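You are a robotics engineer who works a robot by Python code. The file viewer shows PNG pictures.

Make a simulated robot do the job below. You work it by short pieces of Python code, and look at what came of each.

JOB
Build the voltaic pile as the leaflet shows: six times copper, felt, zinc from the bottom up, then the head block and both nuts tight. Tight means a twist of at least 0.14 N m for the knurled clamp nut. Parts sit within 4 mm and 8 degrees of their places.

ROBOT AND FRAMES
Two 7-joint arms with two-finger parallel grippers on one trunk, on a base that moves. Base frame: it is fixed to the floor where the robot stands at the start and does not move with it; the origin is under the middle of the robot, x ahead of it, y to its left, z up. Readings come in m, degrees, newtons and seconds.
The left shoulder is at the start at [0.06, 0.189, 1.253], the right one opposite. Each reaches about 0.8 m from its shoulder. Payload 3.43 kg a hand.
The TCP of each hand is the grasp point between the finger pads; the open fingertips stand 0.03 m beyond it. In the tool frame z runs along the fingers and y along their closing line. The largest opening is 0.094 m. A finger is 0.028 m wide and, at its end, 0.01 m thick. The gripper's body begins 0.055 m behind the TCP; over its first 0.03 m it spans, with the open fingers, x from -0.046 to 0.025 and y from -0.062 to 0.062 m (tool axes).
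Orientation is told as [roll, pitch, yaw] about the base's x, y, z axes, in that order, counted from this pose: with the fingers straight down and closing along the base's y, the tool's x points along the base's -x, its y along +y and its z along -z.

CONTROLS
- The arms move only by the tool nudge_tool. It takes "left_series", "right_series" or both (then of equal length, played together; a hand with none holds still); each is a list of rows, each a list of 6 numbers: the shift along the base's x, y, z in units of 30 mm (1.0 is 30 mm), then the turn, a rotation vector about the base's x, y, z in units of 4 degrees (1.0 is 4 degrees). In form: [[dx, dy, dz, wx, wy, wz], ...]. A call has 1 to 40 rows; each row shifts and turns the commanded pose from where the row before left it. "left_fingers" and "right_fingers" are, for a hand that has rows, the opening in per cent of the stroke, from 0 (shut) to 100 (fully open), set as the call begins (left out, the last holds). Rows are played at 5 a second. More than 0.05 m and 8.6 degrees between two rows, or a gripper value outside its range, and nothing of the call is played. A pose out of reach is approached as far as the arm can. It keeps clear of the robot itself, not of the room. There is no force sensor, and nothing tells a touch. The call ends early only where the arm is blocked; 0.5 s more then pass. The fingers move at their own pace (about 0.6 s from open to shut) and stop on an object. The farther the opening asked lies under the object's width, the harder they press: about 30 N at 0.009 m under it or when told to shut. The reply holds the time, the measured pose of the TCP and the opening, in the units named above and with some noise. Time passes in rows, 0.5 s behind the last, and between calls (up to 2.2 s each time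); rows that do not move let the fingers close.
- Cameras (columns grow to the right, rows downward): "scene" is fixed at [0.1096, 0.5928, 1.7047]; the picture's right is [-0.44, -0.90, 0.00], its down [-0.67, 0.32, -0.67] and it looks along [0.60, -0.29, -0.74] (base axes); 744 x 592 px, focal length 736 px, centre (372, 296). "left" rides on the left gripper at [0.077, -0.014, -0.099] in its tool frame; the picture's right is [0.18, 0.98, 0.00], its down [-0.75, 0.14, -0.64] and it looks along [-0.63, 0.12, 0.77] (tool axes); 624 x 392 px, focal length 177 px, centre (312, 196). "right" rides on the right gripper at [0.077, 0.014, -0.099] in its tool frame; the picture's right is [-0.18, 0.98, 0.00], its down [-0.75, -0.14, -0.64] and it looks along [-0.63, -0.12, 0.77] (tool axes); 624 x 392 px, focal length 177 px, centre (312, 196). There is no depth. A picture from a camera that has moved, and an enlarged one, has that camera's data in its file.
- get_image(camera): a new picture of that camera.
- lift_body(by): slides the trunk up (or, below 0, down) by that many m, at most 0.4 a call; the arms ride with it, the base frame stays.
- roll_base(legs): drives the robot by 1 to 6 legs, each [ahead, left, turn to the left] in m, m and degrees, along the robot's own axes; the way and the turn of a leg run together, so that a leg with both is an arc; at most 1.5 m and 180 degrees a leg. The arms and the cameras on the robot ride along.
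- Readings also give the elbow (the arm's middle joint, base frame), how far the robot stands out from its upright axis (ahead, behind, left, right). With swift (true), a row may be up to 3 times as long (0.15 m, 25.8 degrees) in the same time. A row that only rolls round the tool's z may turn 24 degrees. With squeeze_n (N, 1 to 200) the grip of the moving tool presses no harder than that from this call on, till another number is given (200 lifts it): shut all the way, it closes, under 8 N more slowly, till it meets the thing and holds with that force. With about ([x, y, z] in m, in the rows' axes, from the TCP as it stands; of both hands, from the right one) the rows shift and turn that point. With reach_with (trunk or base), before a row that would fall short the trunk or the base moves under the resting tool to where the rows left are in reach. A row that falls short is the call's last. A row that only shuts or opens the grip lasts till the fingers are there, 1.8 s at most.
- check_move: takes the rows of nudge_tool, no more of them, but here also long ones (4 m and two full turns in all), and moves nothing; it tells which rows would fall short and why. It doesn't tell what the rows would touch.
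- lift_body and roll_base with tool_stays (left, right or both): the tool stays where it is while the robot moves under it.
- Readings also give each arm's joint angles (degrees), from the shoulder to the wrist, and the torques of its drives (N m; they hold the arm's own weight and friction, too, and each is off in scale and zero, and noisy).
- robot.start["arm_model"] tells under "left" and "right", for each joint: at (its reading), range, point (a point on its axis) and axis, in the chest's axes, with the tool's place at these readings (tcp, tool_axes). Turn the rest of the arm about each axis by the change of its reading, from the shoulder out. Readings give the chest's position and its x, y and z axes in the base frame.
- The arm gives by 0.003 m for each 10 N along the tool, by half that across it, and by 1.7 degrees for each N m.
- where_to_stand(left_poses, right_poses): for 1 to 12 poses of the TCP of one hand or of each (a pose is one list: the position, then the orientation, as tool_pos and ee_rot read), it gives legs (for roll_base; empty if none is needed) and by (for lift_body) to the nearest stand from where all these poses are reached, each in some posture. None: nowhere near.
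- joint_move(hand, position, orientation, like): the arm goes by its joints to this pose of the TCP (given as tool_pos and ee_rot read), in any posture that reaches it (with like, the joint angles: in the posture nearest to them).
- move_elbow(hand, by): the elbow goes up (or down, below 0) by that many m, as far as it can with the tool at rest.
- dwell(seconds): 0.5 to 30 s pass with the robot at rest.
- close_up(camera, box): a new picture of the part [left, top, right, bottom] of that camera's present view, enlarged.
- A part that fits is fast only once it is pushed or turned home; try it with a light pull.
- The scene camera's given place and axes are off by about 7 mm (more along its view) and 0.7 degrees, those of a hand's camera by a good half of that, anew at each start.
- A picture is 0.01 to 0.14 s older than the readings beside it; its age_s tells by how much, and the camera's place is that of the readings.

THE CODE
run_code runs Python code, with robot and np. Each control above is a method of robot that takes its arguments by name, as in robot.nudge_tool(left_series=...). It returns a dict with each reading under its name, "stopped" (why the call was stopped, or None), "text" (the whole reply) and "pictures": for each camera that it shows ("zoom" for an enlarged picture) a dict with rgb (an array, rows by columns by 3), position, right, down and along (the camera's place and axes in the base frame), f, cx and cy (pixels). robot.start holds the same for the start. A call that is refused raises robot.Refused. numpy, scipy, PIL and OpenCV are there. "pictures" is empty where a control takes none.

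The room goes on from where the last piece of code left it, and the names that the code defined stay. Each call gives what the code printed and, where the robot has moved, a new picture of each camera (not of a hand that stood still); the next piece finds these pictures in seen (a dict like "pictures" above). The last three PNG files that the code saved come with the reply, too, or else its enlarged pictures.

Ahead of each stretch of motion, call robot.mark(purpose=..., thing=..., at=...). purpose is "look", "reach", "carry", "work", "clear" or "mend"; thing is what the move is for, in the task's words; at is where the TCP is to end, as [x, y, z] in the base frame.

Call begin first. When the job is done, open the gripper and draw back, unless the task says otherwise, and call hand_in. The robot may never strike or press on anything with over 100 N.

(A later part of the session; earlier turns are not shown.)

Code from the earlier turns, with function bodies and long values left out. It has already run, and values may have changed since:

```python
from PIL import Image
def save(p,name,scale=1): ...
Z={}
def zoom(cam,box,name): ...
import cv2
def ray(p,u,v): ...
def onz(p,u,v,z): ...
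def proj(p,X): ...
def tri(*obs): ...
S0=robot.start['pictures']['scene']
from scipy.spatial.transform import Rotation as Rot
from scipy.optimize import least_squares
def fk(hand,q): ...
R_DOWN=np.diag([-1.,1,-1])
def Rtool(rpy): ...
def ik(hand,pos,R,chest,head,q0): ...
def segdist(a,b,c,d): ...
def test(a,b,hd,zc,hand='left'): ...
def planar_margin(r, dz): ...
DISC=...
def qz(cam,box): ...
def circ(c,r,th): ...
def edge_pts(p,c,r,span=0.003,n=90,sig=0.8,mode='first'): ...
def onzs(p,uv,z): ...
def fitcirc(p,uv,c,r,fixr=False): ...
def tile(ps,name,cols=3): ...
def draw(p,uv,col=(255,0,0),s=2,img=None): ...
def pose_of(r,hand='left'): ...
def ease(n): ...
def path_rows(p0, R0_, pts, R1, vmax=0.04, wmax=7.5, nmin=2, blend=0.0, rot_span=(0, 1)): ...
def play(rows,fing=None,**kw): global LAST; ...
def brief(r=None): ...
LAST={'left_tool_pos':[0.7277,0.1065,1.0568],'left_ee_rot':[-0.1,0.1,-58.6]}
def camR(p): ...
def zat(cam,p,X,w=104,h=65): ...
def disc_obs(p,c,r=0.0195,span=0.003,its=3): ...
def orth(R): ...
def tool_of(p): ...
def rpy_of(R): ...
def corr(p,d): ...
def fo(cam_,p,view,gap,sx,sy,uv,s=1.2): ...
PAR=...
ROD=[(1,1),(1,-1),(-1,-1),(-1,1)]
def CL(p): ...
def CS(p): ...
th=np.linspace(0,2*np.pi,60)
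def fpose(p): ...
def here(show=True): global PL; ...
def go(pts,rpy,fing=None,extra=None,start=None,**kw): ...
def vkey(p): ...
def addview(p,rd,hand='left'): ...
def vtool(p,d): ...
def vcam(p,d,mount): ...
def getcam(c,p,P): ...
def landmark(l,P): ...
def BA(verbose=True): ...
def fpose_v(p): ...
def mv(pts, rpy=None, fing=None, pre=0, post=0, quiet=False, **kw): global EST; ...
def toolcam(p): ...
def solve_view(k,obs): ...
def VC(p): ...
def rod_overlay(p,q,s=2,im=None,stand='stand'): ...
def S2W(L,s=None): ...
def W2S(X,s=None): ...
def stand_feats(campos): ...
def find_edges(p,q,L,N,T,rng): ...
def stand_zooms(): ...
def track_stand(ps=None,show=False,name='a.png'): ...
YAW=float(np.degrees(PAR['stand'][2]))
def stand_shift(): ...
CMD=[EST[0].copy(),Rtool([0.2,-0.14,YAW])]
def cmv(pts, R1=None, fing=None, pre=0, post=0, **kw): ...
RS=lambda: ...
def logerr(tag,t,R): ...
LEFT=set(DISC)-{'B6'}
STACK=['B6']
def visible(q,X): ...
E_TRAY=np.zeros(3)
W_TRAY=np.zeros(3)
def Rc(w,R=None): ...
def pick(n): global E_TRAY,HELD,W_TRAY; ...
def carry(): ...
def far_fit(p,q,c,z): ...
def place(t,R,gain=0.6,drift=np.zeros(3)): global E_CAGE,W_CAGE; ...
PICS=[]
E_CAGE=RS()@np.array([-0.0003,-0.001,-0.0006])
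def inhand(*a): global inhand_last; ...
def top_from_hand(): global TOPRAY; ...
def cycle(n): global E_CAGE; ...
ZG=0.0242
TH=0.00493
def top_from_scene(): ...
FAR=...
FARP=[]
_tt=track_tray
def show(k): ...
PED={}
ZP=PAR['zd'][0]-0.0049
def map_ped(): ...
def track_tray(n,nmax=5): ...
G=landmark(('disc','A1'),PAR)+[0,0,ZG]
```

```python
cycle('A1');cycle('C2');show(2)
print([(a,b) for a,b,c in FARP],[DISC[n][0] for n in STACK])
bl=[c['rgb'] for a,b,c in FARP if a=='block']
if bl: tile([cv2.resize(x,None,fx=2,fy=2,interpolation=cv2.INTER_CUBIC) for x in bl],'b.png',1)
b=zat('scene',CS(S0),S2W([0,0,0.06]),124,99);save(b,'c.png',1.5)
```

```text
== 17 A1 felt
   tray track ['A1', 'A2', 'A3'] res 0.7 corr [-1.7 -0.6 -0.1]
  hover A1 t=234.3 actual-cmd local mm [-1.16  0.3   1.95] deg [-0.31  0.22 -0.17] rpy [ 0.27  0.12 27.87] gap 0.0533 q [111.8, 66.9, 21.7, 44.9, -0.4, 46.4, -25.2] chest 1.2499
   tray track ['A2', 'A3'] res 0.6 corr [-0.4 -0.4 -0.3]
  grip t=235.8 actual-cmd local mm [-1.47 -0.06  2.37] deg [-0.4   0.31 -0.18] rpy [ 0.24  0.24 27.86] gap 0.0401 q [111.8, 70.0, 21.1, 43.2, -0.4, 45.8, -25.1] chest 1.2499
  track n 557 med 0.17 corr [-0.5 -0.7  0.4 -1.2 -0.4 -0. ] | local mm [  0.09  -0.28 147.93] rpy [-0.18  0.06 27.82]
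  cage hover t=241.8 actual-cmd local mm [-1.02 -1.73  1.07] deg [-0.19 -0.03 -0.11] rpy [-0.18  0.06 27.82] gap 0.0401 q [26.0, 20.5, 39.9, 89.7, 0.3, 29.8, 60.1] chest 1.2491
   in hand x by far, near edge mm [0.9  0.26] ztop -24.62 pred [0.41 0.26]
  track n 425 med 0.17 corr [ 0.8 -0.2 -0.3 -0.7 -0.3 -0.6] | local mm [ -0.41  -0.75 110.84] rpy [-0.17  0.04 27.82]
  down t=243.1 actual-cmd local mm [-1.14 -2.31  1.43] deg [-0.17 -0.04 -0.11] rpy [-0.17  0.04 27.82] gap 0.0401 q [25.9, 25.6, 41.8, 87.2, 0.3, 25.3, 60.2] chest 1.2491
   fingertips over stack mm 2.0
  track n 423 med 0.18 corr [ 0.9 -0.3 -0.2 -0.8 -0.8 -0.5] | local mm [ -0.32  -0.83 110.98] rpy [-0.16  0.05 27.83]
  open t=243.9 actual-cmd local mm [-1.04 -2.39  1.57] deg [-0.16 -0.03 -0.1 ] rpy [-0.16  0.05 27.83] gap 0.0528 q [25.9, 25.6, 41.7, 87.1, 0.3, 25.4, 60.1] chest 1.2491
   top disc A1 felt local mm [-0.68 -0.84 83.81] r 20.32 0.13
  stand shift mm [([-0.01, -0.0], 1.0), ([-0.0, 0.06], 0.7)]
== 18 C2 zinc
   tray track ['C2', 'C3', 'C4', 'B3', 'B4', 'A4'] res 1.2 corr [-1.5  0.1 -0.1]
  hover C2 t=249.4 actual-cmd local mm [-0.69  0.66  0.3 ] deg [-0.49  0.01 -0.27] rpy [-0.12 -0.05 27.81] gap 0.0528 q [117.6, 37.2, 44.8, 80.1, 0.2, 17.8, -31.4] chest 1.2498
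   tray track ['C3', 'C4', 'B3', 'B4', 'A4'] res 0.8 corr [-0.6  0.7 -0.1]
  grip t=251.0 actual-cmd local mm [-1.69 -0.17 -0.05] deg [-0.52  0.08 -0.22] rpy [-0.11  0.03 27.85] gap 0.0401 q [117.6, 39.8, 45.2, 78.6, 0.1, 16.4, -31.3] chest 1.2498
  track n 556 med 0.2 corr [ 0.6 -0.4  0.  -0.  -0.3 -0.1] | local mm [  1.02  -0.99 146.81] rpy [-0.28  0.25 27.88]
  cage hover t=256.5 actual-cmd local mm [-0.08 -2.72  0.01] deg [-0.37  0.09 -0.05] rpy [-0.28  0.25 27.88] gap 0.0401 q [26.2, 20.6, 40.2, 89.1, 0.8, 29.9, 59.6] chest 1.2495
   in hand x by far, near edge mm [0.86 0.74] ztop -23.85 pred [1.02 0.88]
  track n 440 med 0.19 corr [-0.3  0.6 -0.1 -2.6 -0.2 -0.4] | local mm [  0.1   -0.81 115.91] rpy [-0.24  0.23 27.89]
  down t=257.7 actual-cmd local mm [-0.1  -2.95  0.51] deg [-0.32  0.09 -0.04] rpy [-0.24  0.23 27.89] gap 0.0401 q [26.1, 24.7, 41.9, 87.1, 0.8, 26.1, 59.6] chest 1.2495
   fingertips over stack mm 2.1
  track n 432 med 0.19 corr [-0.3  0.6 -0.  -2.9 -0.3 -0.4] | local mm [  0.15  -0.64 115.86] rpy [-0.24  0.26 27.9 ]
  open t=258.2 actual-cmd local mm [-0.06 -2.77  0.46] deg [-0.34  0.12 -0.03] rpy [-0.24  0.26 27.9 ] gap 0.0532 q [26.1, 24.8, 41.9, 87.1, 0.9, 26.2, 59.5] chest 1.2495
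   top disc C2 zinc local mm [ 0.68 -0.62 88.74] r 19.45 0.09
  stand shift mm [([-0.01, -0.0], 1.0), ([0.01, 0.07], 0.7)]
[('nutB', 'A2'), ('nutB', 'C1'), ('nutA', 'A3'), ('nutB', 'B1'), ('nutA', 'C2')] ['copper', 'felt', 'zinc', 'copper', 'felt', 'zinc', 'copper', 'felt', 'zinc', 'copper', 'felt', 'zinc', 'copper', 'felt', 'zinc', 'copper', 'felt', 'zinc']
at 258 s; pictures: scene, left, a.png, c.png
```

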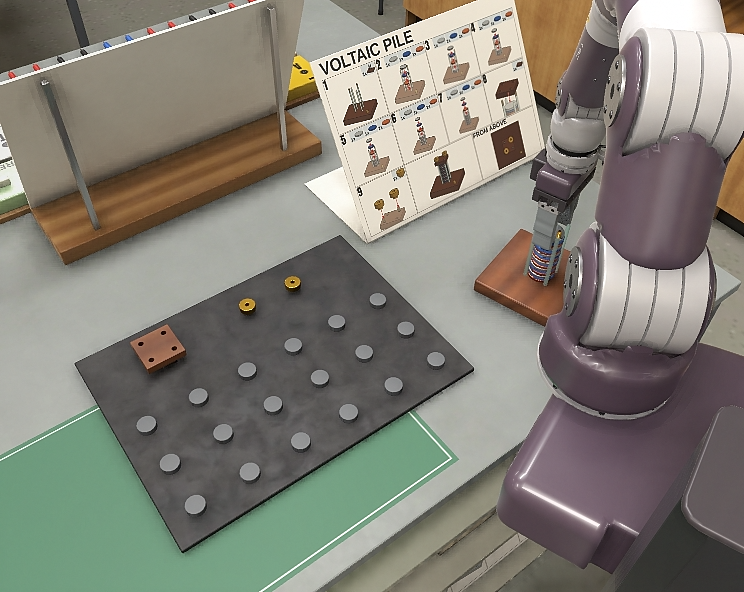

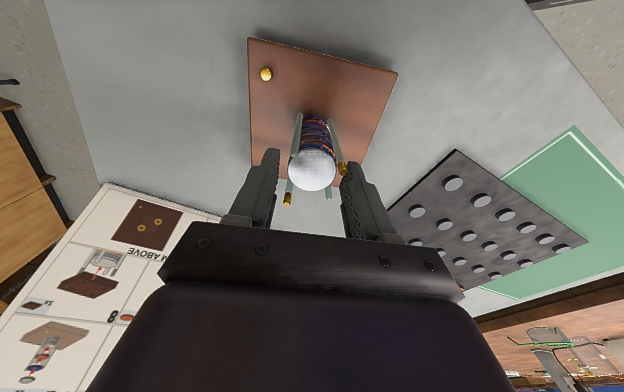

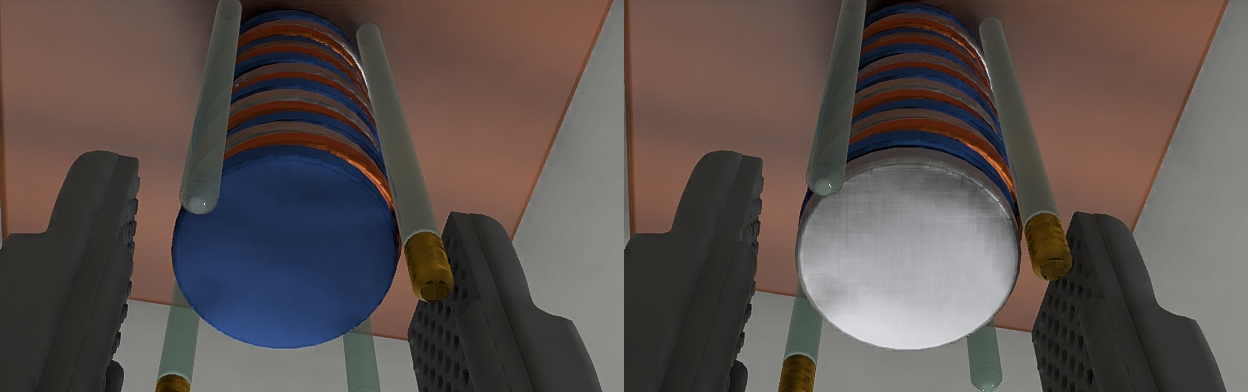

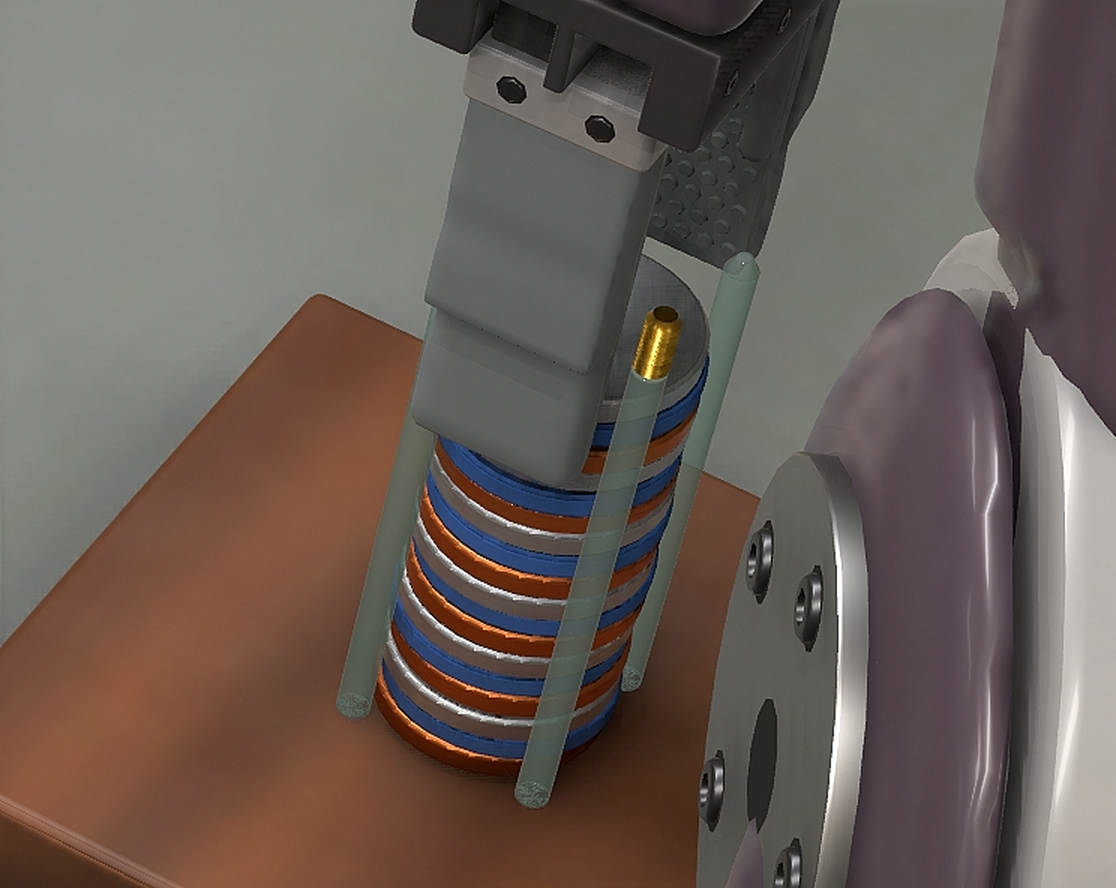

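```python
map_ped()
BS=zat('scene',CS(S0),FAR['block'],124,99)
def holes_fit(q,guess,r0=0.004,span=0.0018):
    out=[]
    for c in guess:
        c=np.array(c,float);r=r0
        for it in range(3):
            uv,ths=edge_pts(q,c,r,span=span if it==0 else 0.001,n=48,mode='max');c,r,e=fitcirc(q,uv,c,r)
        out.append((c,r,np.median(np.abs(e)),uv))
    return out
g=[onz(CS(Z['blk1']),u,v,0.884) for u,v in [(188,259),(321.5,194),(385.5,286),(250,354.5)]]  # (+,+),(+,-),(-,-),(-,+)
HB=holes_fit(CS(BS),g);Hc=np.array([h[0] for h in HB]);print(Hc,[round(h[1]*1000,2) for h in HB],[round(h[2],2) for h in HB])
def square(Hc):
    c=Hc.mean(0);z=((Hc[:,0]-c[0])+1j*(Hc[:,1]-c[1]))/np.array([a+1j*b for a,b in ROD]);return c,np.degrees(np.angle(z.mean())),np.abs(z.mean())
cB,yB,hB=square(Hc);print(cB,yB,hB)
print('by right camera',tri((CS(BS),*proj(CS(BS),Hc[2])),(corr(Z['r1'],PAR['right']),535,268)),tri((CS(BS),*proj(CS(BS),Hc[1])),(corr(Z['r1'],PAR['right']),511,291)))
top=onz(CS(Z['blk1']),225,410,0.884);o,d=ray(CS(Z['blk1']),235,437);s=np.linalg.lstsq(d[:2,None],top[:2]-o[:2],rcond=None)[0];print('thickness',0.884-(o+d*s)[2])
top=onz(CS(Z['blk1']),451,295,0.884);o,d=ray(CS(Z['blk1']),458,324);s=np.linalg.lstsq(d[:2,None],top[:2]-o[:2],rcond=None)[0];print('thickness',0.884-(o+d*s)[2])
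TILT=-15
def Rblk(y): return Rot.from_euler('z',y,degrees=True).as_matrix()@Rtool([0,TILT,0])
print('tool z',Rblk(yB)[:,2])
GB=cB-[0,0,0.006]-Rblk(yB)[:,2]*0.022
top=np.r_[CMD[0][:2],S2W([0,0,0.178])[2]];d=np.r_[GB[:2]-top[:2],0];d/=np.linalg.norm(d)
print(robot.check_move(left_series=path_rows(CMD[0],CMD[1],[top,top+d*.1,GB+[0,0,.075],GB],Rblk(yB),vmax=0.045,blend=[(0.025,0.05),(0.05,0.06),(0.07,0.04)],rot_span=(0.15,0.7)))['text'])
for P,R_ in((GB+[0,0,.075],Rblk(yB)),(GB,Rblk(yB)),(S2W([0,0,.15]),Rblk(YAW))): print(ik('left',P,R_,np.array(LAST['chest position']),-58.5,np.array(LAST['left_joint angles']))[:2])
im=None
for h in HB: im=draw(BS,h[3],img=im)
Image.fromarray(im).save('a.png')
```

```text
A1 [ 2.4 -1.4] 12.59 0.06 | B1 [-0.9  1.8] 12.57 0.06 | C2 [-0.2 -0.1] 12.56 0.05 | 
[[0.8193 0.5983 0.884 ]
 [0.8255 0.5643 0.884 ]
 [0.7914 0.558  0.884 ]
 [0.7851 0.5921 0.884 ]] [np.float64(3.94), np.float64(3.94), np.float64(3.91), np.float64(3.94)] [np.float64(0.03), np.float64(0.04), np.float64(0.04), np.float64(0.05)]
[0.8053 0.5782 0.884 ] 10.331584077805305 0.017337396567792755
by right camera (array([0.7949, 0.5579, 0.8794]), [0.00029851381838313874, 0.00029851381838304013]) (array([0.8293, 0.5641, 0.8798]), [0.0001322702624889597, 0.00013227026248936364])
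thickness 0.010654668314565185
thickness 0.011164972463191147
tool z [ 0.2546  0.0464 -0.9659]
every row is in reach
(array([103.4728,  54.4501,  28.2493,  49.5531,  14.309 ,  36.2007, -45.3586]), np.float64(1.6034174897254922e-05))
(array([ 103.4694,   72.8287,   10.3631,   56.6551, -162.4167,  -28.9025,  130.7703]), np.float64(3.67552028086264e-05))
(array([ 18.2232,  10.872 ,  54.5138,  84.4994, -30.7793,  27.9397,  95.2761]), np.float64(1.0699795884454546e-05))
at 258 s; pictures: scene, a.png
```

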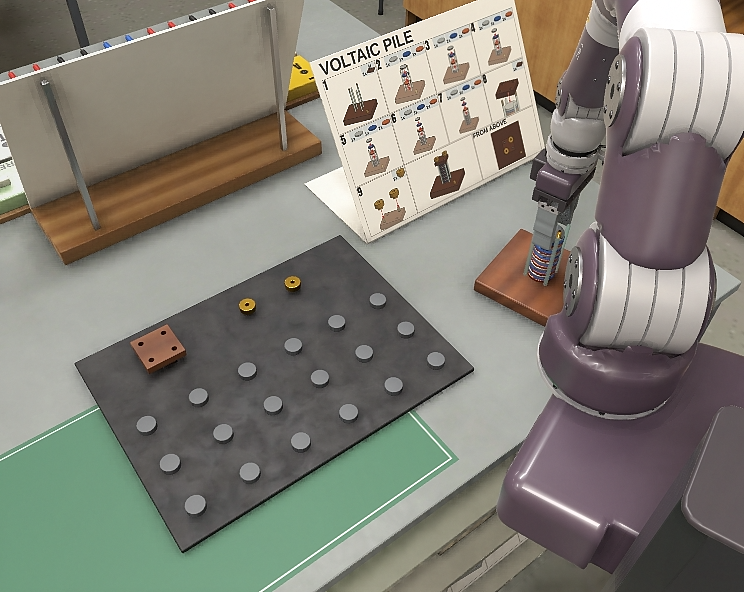

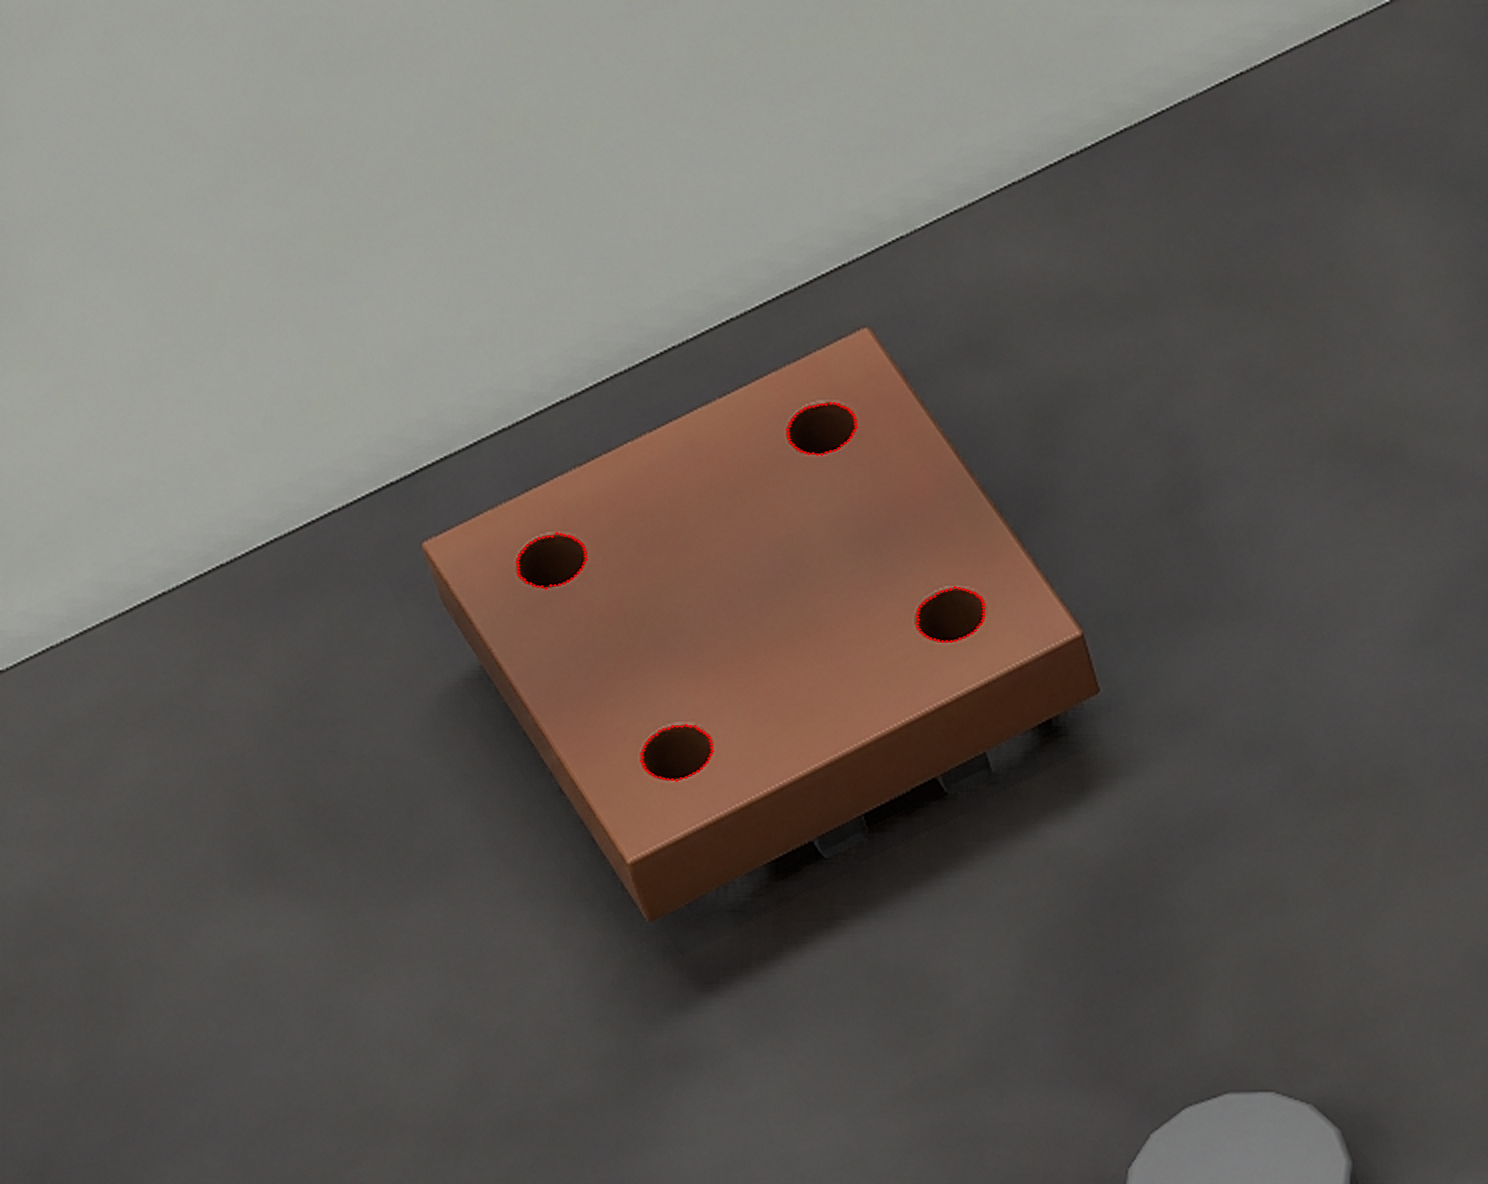

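```python
ZB=0.8797
Hc=np.array([onz(CS(BS),*proj(CS(BS),h[0]),ZB) for h in HB]);cB,yB,hB=square(Hc);print(cB,yB,hB)
GB=cB-[0,0,0.006]-Rblk(yB)[:,2]*0.022
robot.mark(purpose='reach',thing='head block',at=GB.tolist())
top=np.r_[CMD[0][:2],S2W([0,0,0.178])[2]];d=np.r_[GB[:2]-top[:2],0];d/=np.linalg.norm(d)
hv=GB+[0,0,0.024]-E_TRAY
cmv([top,top+d*.10,hv+[0,0,.05],hv],Rc(W_TRAY,Rblk(yB)),fing=78,blend=[(0.025,0.05),(0.05,0.06),(0.07,0.04)],vmax=0.045,rot_span=(0.15,0.7))
t,R,_=track_tray(None);logerr('hover block',t,R)
pB=zat('left',VC(PL),cB,152,95);HB2=holes_fit(VC(pB),Hc,span=0.003)
for h,h0 in zip(HB2,HB): print(np.round((h[0])*1000,1),round(h[1]*1000,2),round(h[2],2),tri((VC(pB),*proj(VC(pB),h[0])),(CS(BS),*proj(CS(BS),h0[0]))))
print(square(np.array([h[0] for h in HB2])))
im=None
for h in HB2: im=draw(pB,h[3],img=im)
Image.fromarray(im).save('a.png')
```

```text
[0.809  0.5781 0.8797] 10.331584077805285 0.017428019426028805
   tray track [] res None corr [ 0.   0.3 -0.6]
  hover block t=264.0 actual-cmd local mm [-1.72 -0.61 -0.44] deg [-0.49  0.28 -0.1 ] rpy [  0.   -14.77  10.43] gap 0.0729 q [103.0, 63.6, 26.8, 44.7, 15.0, 33.4, -45.7] chest 1.2493
[823.2 598.3 879.7] 3.94 0.04 (array([0.8231, 0.5983, 0.8797]), [5.7525415035687074e-05, 5.752541503552158e-05])
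[829.4 564.1 879.7] 3.93 0.05 (array([0.8293, 0.5641, 0.8798]), [5.932375965904853e-05, 5.932375965928696e-05])
[795.1 557.8 879.7] 3.93 0.05 (array([0.7953, 0.5578, 0.8794]), [6.146563120252361e-05, 6.146563120271657e-05])
[788.8 592.1 879.7] 3.95 0.03 (array([0.7889, 0.5921, 0.8795]), [4.655705490778677e-05, 4.6557054907670616e-05])
(array([0.8091, 0.5781, 0.8797]), np.float64(10.347612837773687), np.float64(0.017429272467990205))
at 264 s; pictures: scene, left, a.png
```

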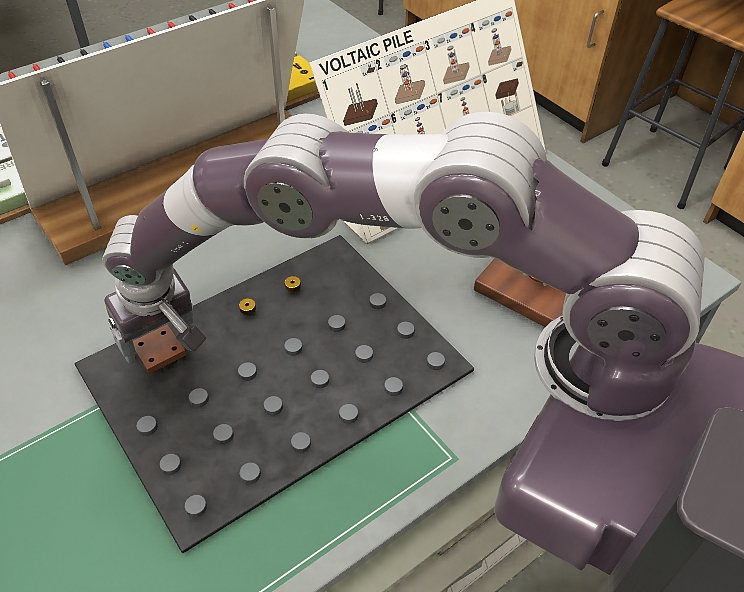

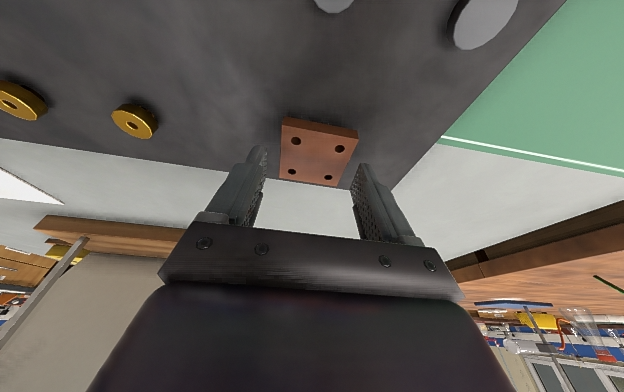

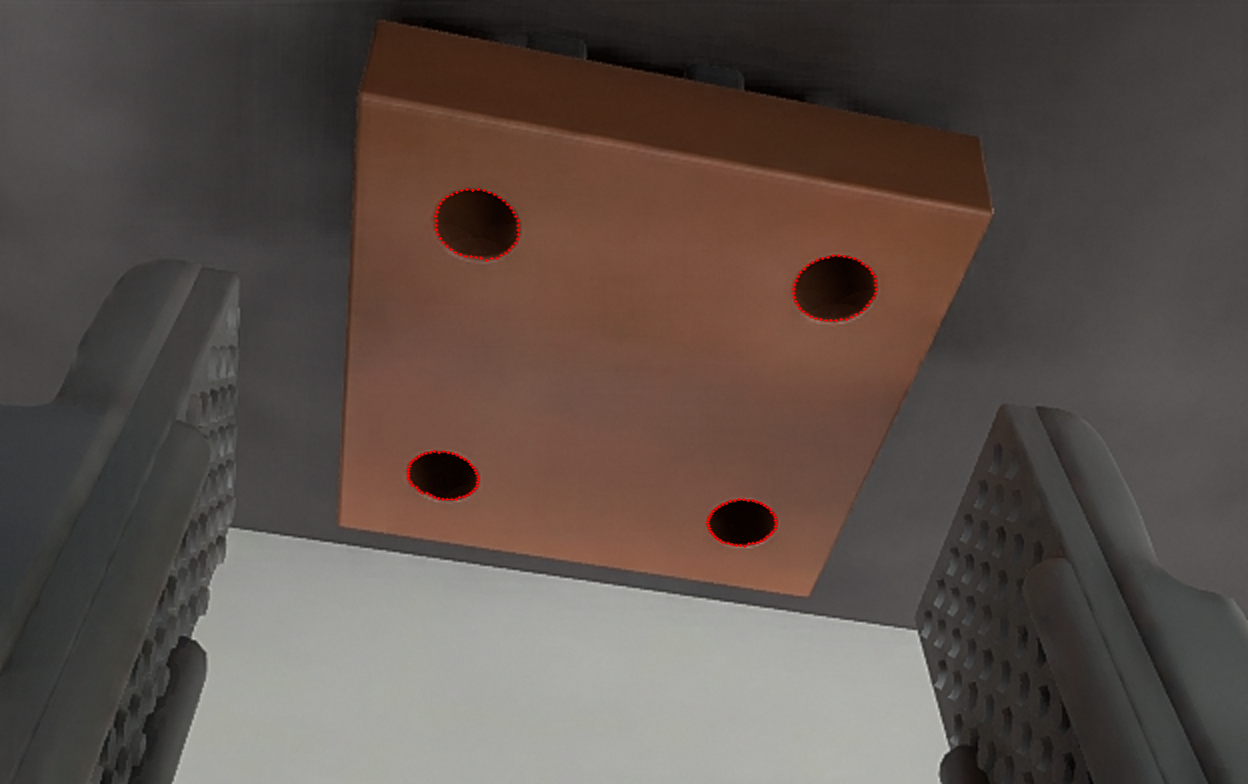

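```python
for kk in('nutA','nutB'): FARP.append((kk,'block',zat('left',VC(PL),FAR[kk])))
cmv([CMD[0]+(GB-t)],vmax=0.012)
cmv([],fing=56,pre=1);print('gap',LAST['left_finger_gap'])
assert 0.055<LAST['left_finger_gap']<0.0595
HL=np.array([[a*hB,b*hB,0] for a,b in ROD])
def block_inhand(t0,R0):
    # pose of the block's top centre in the finger frame (up axes), from its four holes
    p=qz('left',[236,118,404,223]);q=toolcam(p);x=np.r_[t0,Rot.from_matrix(R0).as_rotvec()]
    for it in range(2):
        Rb=Rot.from_rotvec(x[3:]).as_matrix();qb=dict(q);qb['position']=Rb.T@(q['position']-x[:3])
        for k in('right','down','along'): qb[k]=Rb.T@q[k]
        H=holes_fit(qb,HL,span=0.002);uvs=np.array([proj(qb,h[0]) for h in H])
        f=lambda x:np.r_[((proj(q,HL@Rot.from_rotvec(x[3:]).as_matrix().T+x[:3])-uvs)/0.3).ravel(),(x[3:]-Rot.from_matrix(R0).as_rotvec())/0.01]
        x=least_squares(f,x,x_scale=0.001).x
    print('   block in hand',np.round(x[:3]*1000,2),np.round(np.degrees(x[3:]),2),'res',np.abs(f(x)[:8]*.3).max().round(2),[round(h[1]*1000,2) for h in H])
    return x[:3],Rot.from_rotvec(x[3:]).as_matrix(),p
here(False);addview(PL,LAST);t,R=fpose_v(PL);Ru=R@R_DOWN
tb,Rb,pb=block_inhand(Ru.T@(cB-t),Ru.T@Rot.from_euler('z',yB,degrees=True).as_matrix())
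def tool_for_block(L):
    Ru=RS()@Rb.T;return S2W(L)-Ru@tb,Ru@R_DOWN
TB_=0.012
tT,RT=tool_for_block([0,0,0.1126+0.007+TB_])
robot.mark(purpose='carry',thing='head block',at=tool_for_block([0,0,18*TH+TB_])[0].tolist())
hv=tT-E_CAGE;top=hv+[0,0,0.027];d=np.r_[CMD[0][:2]-top[:2],0];d/=np.linalg.norm(d)
cmv([CMD[0]+[0,0,0.06],top+d*0.12,top,hv],Rc([-0.25,0.03,-0.1],RT),blend=[(0.045,0.06),(0.06,0.05),(0.05,0.025)],vmax=0.04,rot_span=(0.15,0.8))
here(False);addview(PL,LAST);print(LAST['left_finger_gap'],LAST['left_joint angles'])
tb,Rb,pb=block_inhand(tb,Rb)
a=zat('left',VC(PL),S2W([-0.0174,0,0.07]),208,130);save(a,'a.png',2)
b=zat('scene',CS(S0),S2W([0,0,0.10]),124,99);save(b,'b.png',1.5)
```

```text
gap 0.0576
   block in hand [  1.64   0.01 -16.78] [-0.39 14.83  0.16] res 0.03 [np.float64(3.88), np.float64(3.91), np.float64(3.92), np.float64(3.93)]
0.0576 [17.4, 5.9, 62.9, 78.5, -27.7, 30.5, 92.2]
   block in hand [  1.71   0.03 -16.88] [-0.35 14.9   0.2 ] res 0.02 [np.float64(3.91), np.float64(3.92), np.float64(3.99), np.float64(3.99)]
at 272 s; pictures: scene, left, a.png, b.png
```

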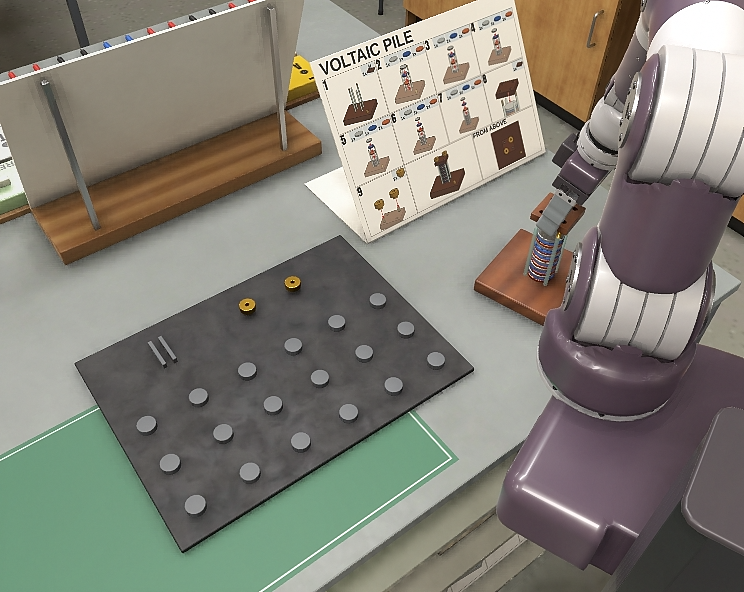

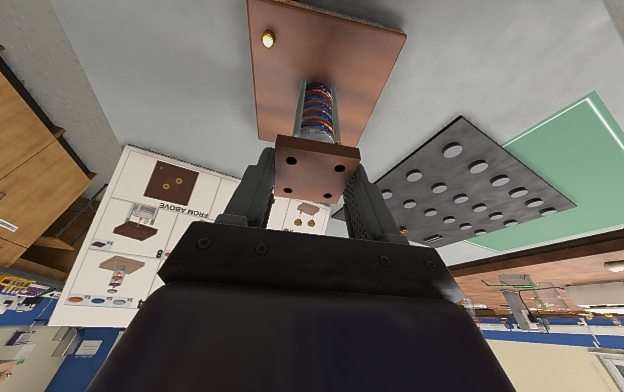

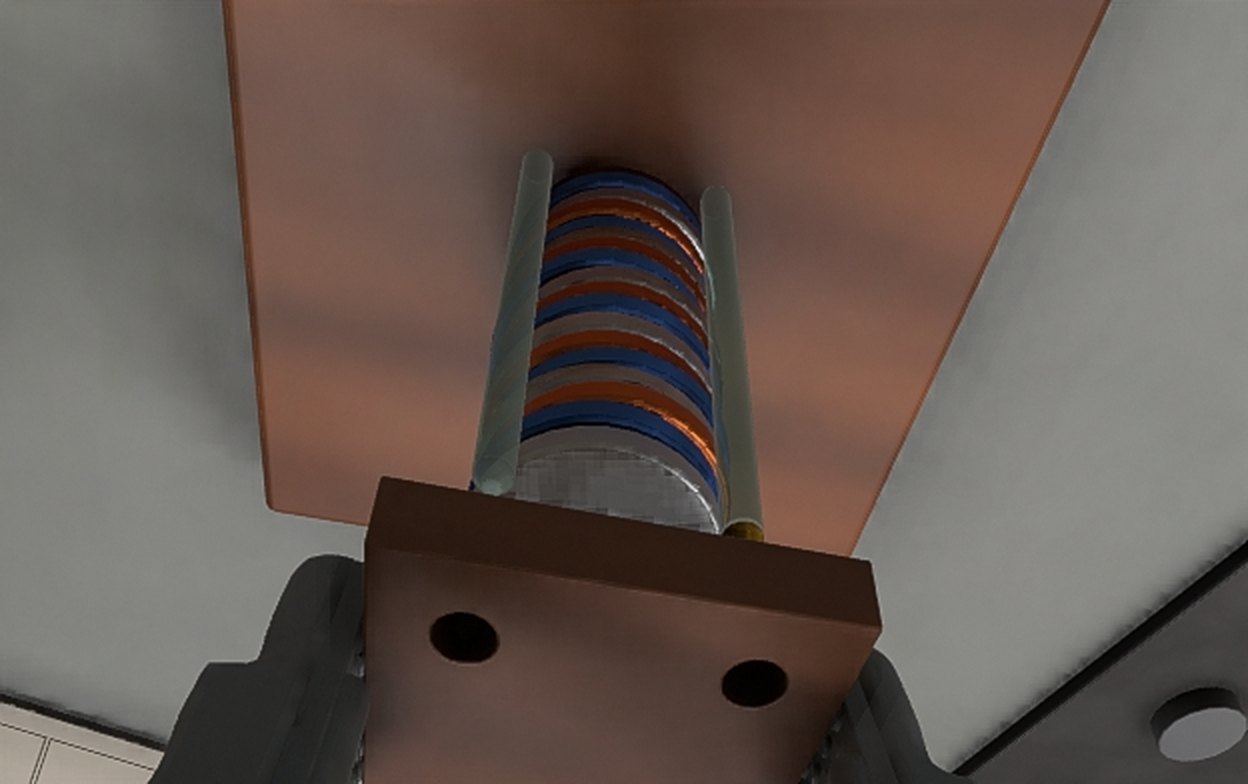

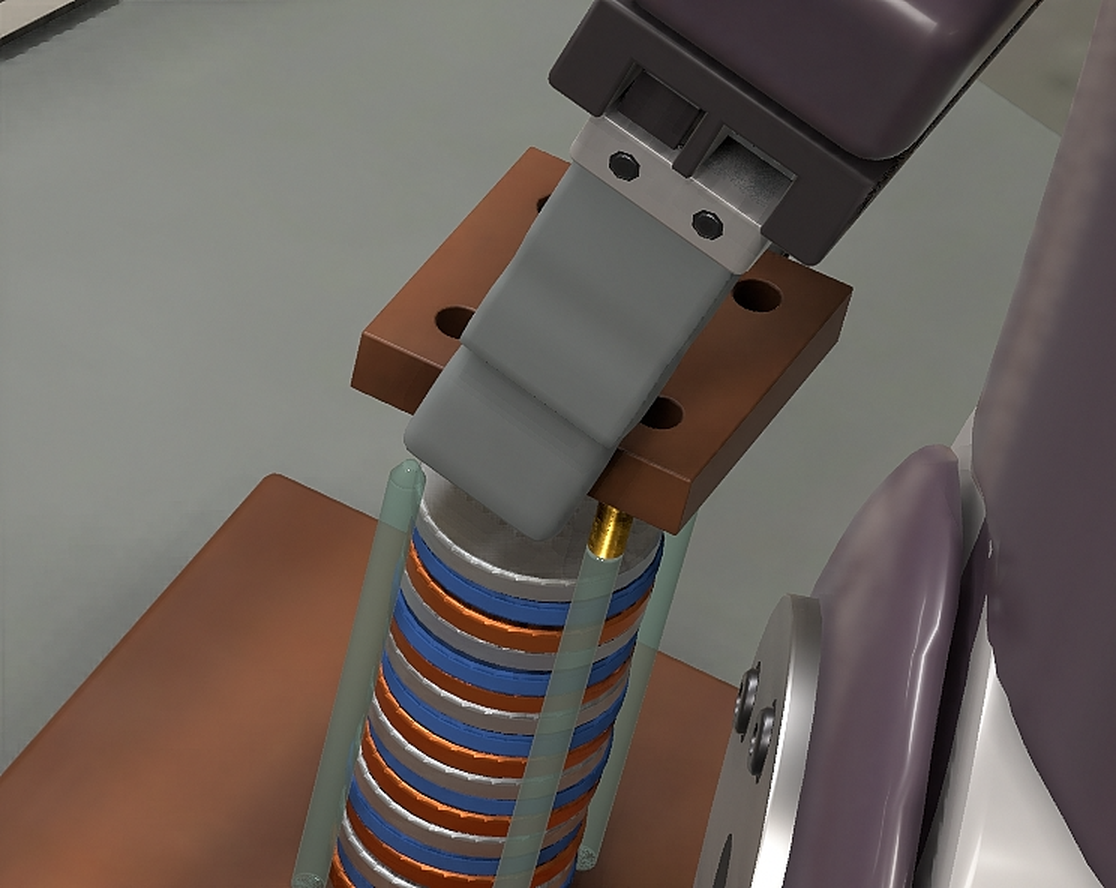

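```python
_sf=stand_feats
def stand_feats(campos):
    L,N,T=_sf(campos);c=W2S(campos)
    m=np.ones(len(T),bool)
    if c[0]<-0.083: m&=(T!='xm')&(T!='rod3-1')&~((T=='rod2-1')&(L[:,2]>0.04))
    return L[m],N[m],T[m]
def block_state(show=True):
    global tb,Rb
    here(False);t,R=track_stand();logerr('block',t,R);tb,Rb,_=block_inhand(tb,Rb);Ru=R@R_DOWN
    c=t+Ru@tb;Rw=Ru@Rb;print('   block top local mm',np.round(W2S(c)*1000,2),'deg',np.round(Rot.from_matrix(RS().T@Rw).as_rotvec(degrees=True),2))
    b=zat('scene',CS(S0),S2W([0,0,0.10]),124,99);q=CS(b);H=HL@Rw.T+c
    h=holes_fit(q,H[2:3],span=0.0015)[0];print('   scene: hole off by mm',np.round(RS().T@(h[0]-H[2])*1000,2),round(h[1]*1000,2),round(h[2],2))
    im=None
    for x in H: im=draw(b,proj(q,circ(x,.00394,th[::2])),(0,255,0),img=im)
    for a_,b_ in ROD:
        for z in(0,-TB_): im=draw(b,proj(q,c+Rw@np.array([a_*.0288,b_*.0288,z])),(0,255,255),img=im)
    Image.fromarray(rod_overlay(b,q,im=im)[100:1000,300:1300]).save('a.png')
    return t,R,c,Rw
t,R,c,Rw=block_state()
```

```text
track n 330 med 0.19 corr [-0.4  0.6  1.1 -0.   1.4  0.2] | local mm [ -7.72  -0.66 146.85] rpy [  0.37 -14.56  27.26]
  block t=272.0 actual-cmd local mm [-2.44 -2.84  0.19] deg [-0.42  0.25 -0.57] rpy [  0.37 -14.56  27.26] gap 0.0576 q [17.4, 5.9, 62.9, 78.5, -27.7, 30.5, 92.2] chest 1.2474
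   block in hand [  1.7    0.03 -16.87] [-0.34 14.91  0.19] res 0.02 [np.float64(3.91), np.float64(3.92), np.float64(3.99), np.float64(4.0)]
   block top local mm [ -1.83  -0.6  130.96] deg [-0.    0.35 -0.43]
   scene: hole off by mm [-0.32  0.18  0.  ] 3.89 0.07
at 272 s; pictures: a.png
```

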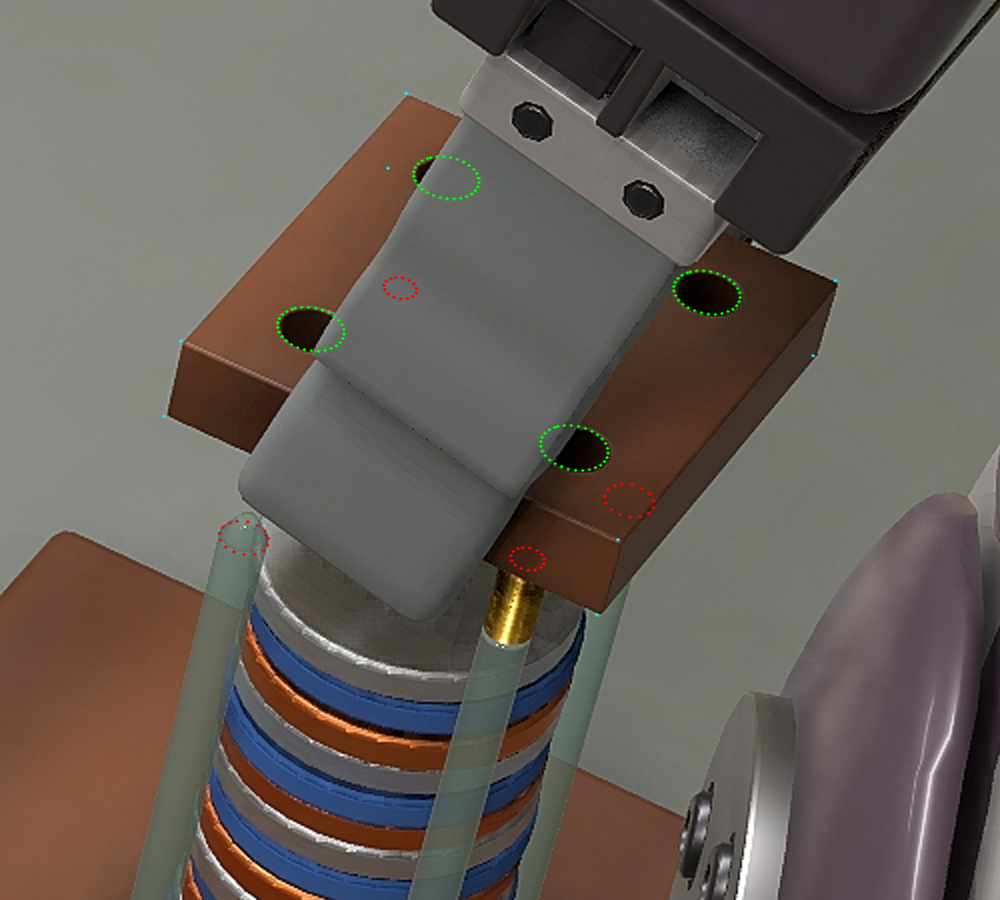

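```python
R1=Rot.from_rotvec(RS()@np.array([0,-0.15,0.3]),degrees=True).as_matrix()@CMD[1]
cmv([CMD[0]+RS()@np.array([0.0016,0.0004,0.1262-0.13096])],R1,vmax=0.01)
t,R,c,Rw=block_state()
```

```text
track n 328 med 0.2 corr [ 1.2  0.5 -1.  -2.   0.1 -0.1] | local mm [ -5.09   0.78 141.9 ] rpy [  0.32 -15.17  27.82]
  block t=272.9 actual-cmd local mm [-1.4  -1.8  -0.01] deg [-0.25 -0.18 -0.32] rpy [  0.32 -15.17  27.82] gap 0.0576 q [17.5, 6.2, 63.8, 77.9, -29.5, 30.1, 94.3] chest 1.2474
   block in hand [  1.7    0.03 -16.86] [-0.31 14.92  0.21] res 0.03 [np.float64(3.92), np.float64(3.92), np.float64(3.99), np.float64(4.0)]
   block top local mm [  0.96   0.89 126.07] deg [-0.02 -0.25  0.14]
   scene: hole off by mm [-0.38  0.17  0.  ] 3.8 0.07
at 273 s; pictures: scene, left, a.png
```

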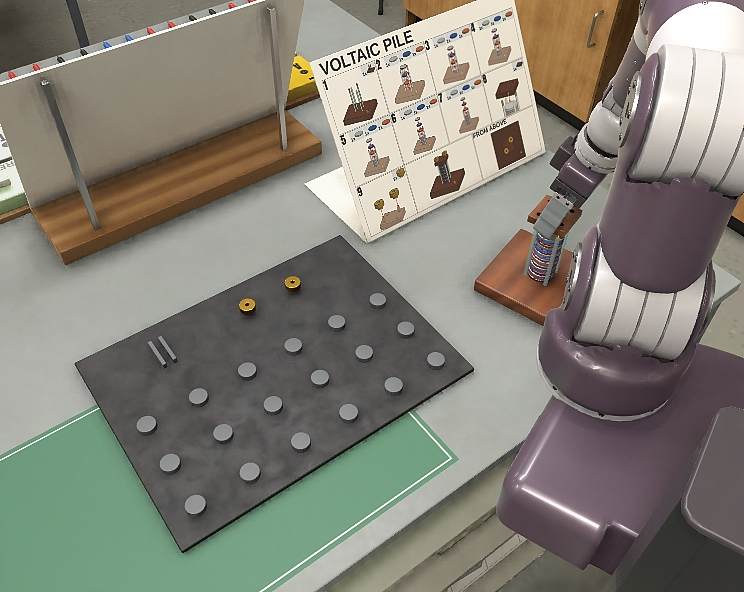

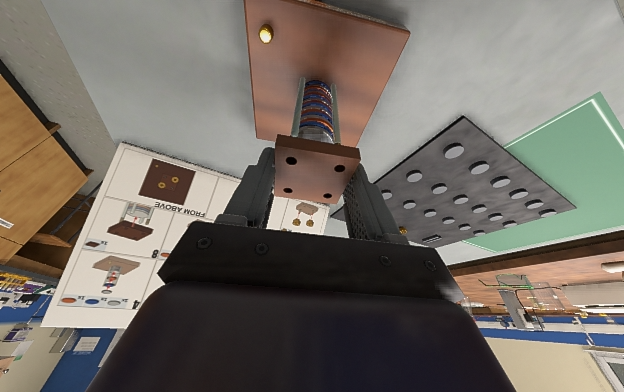

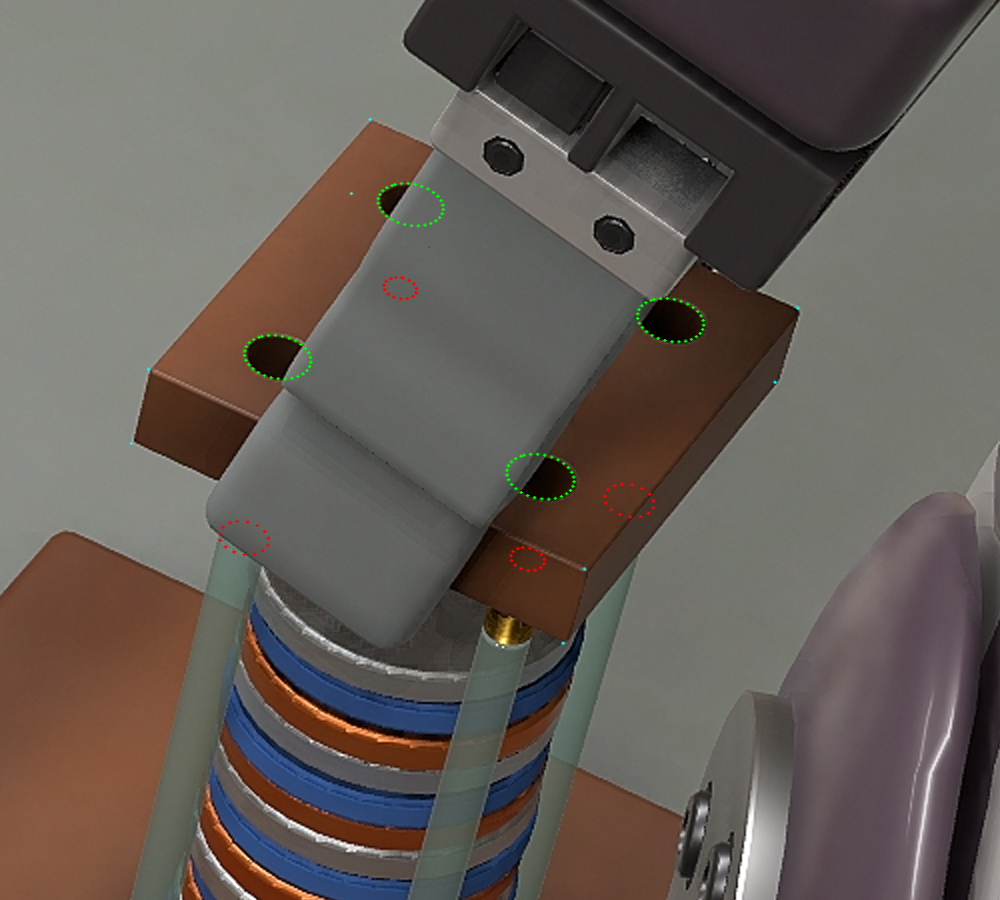

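```python
cmv([CMD[0]+RS()@np.array([-0.0004,-0.0006,-0.001]),CMD[0]+RS()@np.array([-0.0004,-0.0006,-0.008])],vmax=0.004)
t,R,c,Rw=block_state();stand_shift()
```

```text
track n 309 med 0.18 corr [ 0.4 -0.4  0.2 -1.5  1.2 -1.2] | local mm [ -5.92   0.25 133.62] rpy [  0.39 -15.11  27.77]
  block t=274.1 actual-cmd local mm [-1.84 -1.73 -0.29] deg [-0.22 -0.1  -0.35] rpy [  0.39 -15.11  27.77] gap 0.0576 q [17.4, 7.4, 64.5, 76.9, -30.2, 29.3, 95.2] chest 1.2474
   block in hand [  1.71   0.03 -16.86] [-0.29 14.95  0.2 ] res 0.06 [np.float64(3.91), np.float64(3.92), np.float64(3.99), np.float64(4.0)]
   block top local mm [  0.12   0.37 117.79] deg [ 0.07 -0.15  0.1 ]
   scene: hole off by mm [-0.55 -0.61  0.  ] 3.81 0.1
  stand shift mm [([-0.01, 0.0], 1.0), ([-0.0, 0.08], 0.7)]
at 274 s; pictures: scene, left, a.png
```

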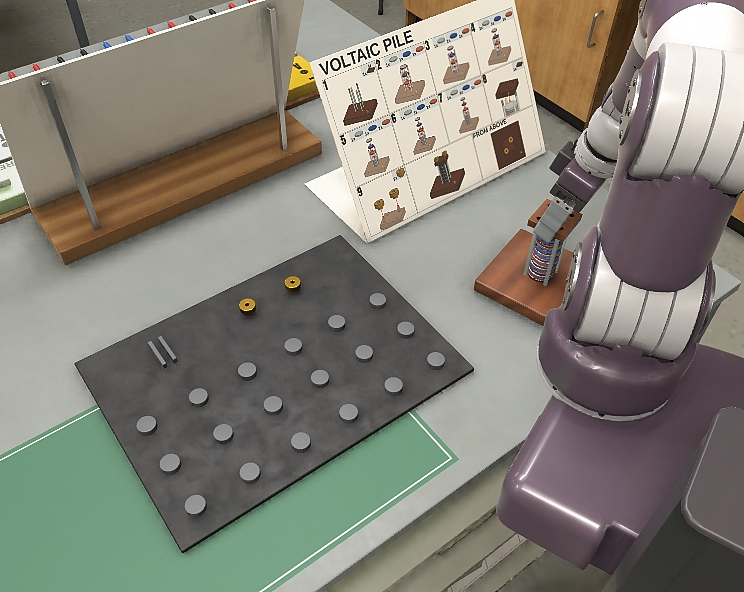

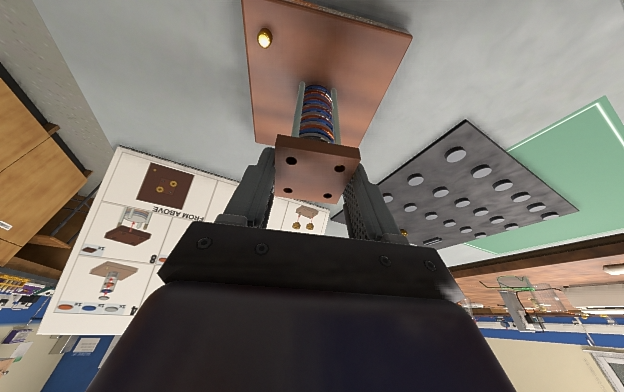

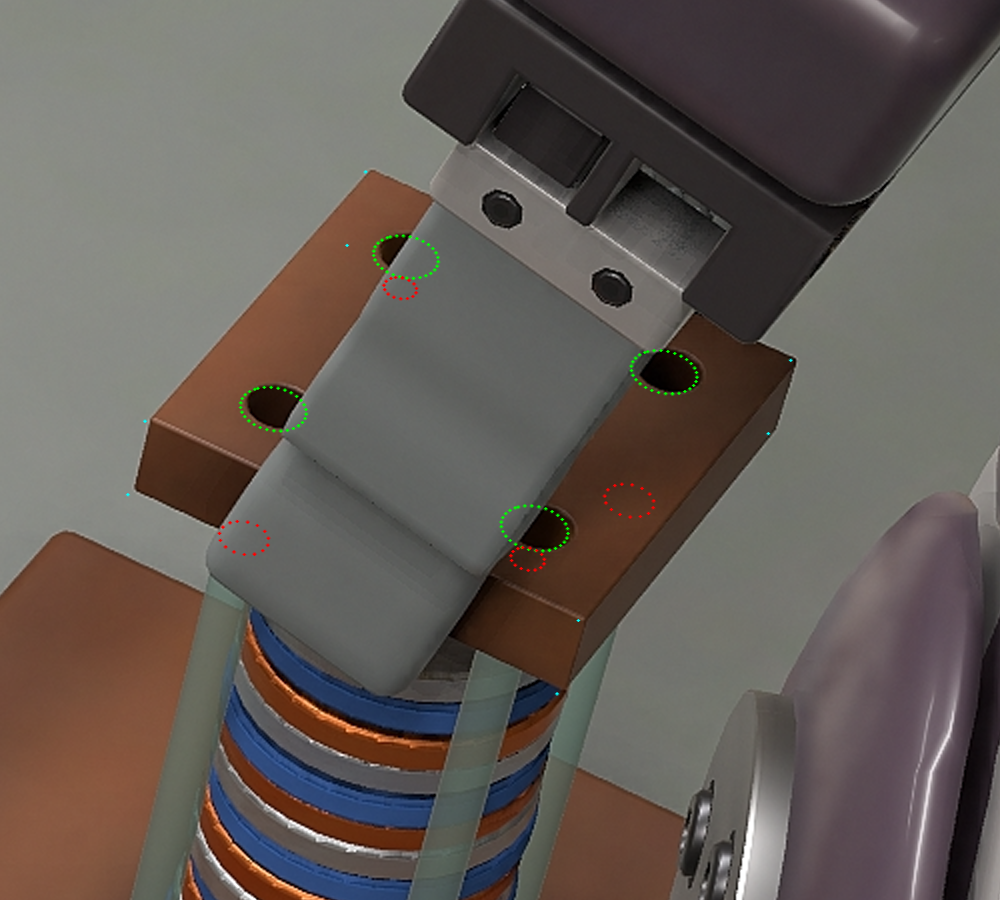

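```python
cmv([CMD[0]+RS()@np.array([0.0002,0,-0.0175])],vmax=0.006)
t,R,c,Rw=block_state()
assert W2S(c)[2]<0.1025
robot.mark(purpose='clear',thing='head block',at=t.tolist())
cmv([],fing=74,pre=1)
t,R,c,Rw=block_state();stand_shift()
a=qz('left',[236,118,404,223]);save(a,'b.png',2);BLKPIC=a
```

```text
track n 262 med 0.18 corr [ 1.6 -0.5  1.3 -1.4  0.5 -1.1] | local mm [ -4.93  -0.09 116.83] rpy [  0.39 -15.11  27.81]
  block t=275.4 actual-cmd local mm [-1.04 -2.07  0.42] deg [-0.21 -0.1  -0.31] rpy [  0.39 -15.11  27.81] gap 0.0576 q [17.5, 9.7, 65.9, 75.0, -31.9, 27.8, 97.0] chest 1.2474
   block in hand [  0.89  -0.11 -15.55] [-0.97 15.26 -0.24] res 0.29 [np.float64(3.89), np.float64(3.5), np.float64(3.94), np.float64(3.18)]
   block top local mm [ -0.02  -0.11 102.05] deg [-0.55  0.15 -0.38]
   scene: hole off by mm [-0.21  1.54  0.  ] 3.36 0.25
  track n 263 med 0.17 corr [ 1.6 -0.6  1.3 -1.4  0.5 -1.3] | local mm [ -4.95  -0.33 116.99] rpy [  0.42 -15.08  27.8 ]
  block t=275.9 actual-cmd local mm [-1.07 -2.31  0.58] deg [-0.2  -0.06 -0.31] rpy [  0.42 -15.08  27.8 ] gap 0.0692 q [17.5, 9.8, 65.8, 74.9, -31.7, 27.9, 96.9] chest 1.2474
   block in hand [  0.93   0.19 -16.38] [-0.88 15.59 -0.31] res 1.91 [np.float64(3.86), np.float64(3.38), np.float64(3.92), np.float64(3.41)]
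   block top local mm [  0.21  -0.04 101.42] deg [-0.42  0.51 -0.44]
   scene: hole off by mm [-0.51  1.33  0.  ] 3.1 0.17
  stand shift mm [([-0.0, 0.01], 0.99), ([-0.01, 0.09], 0.7)]
at 276 s; pictures: scene, left, a.png, b.png
```

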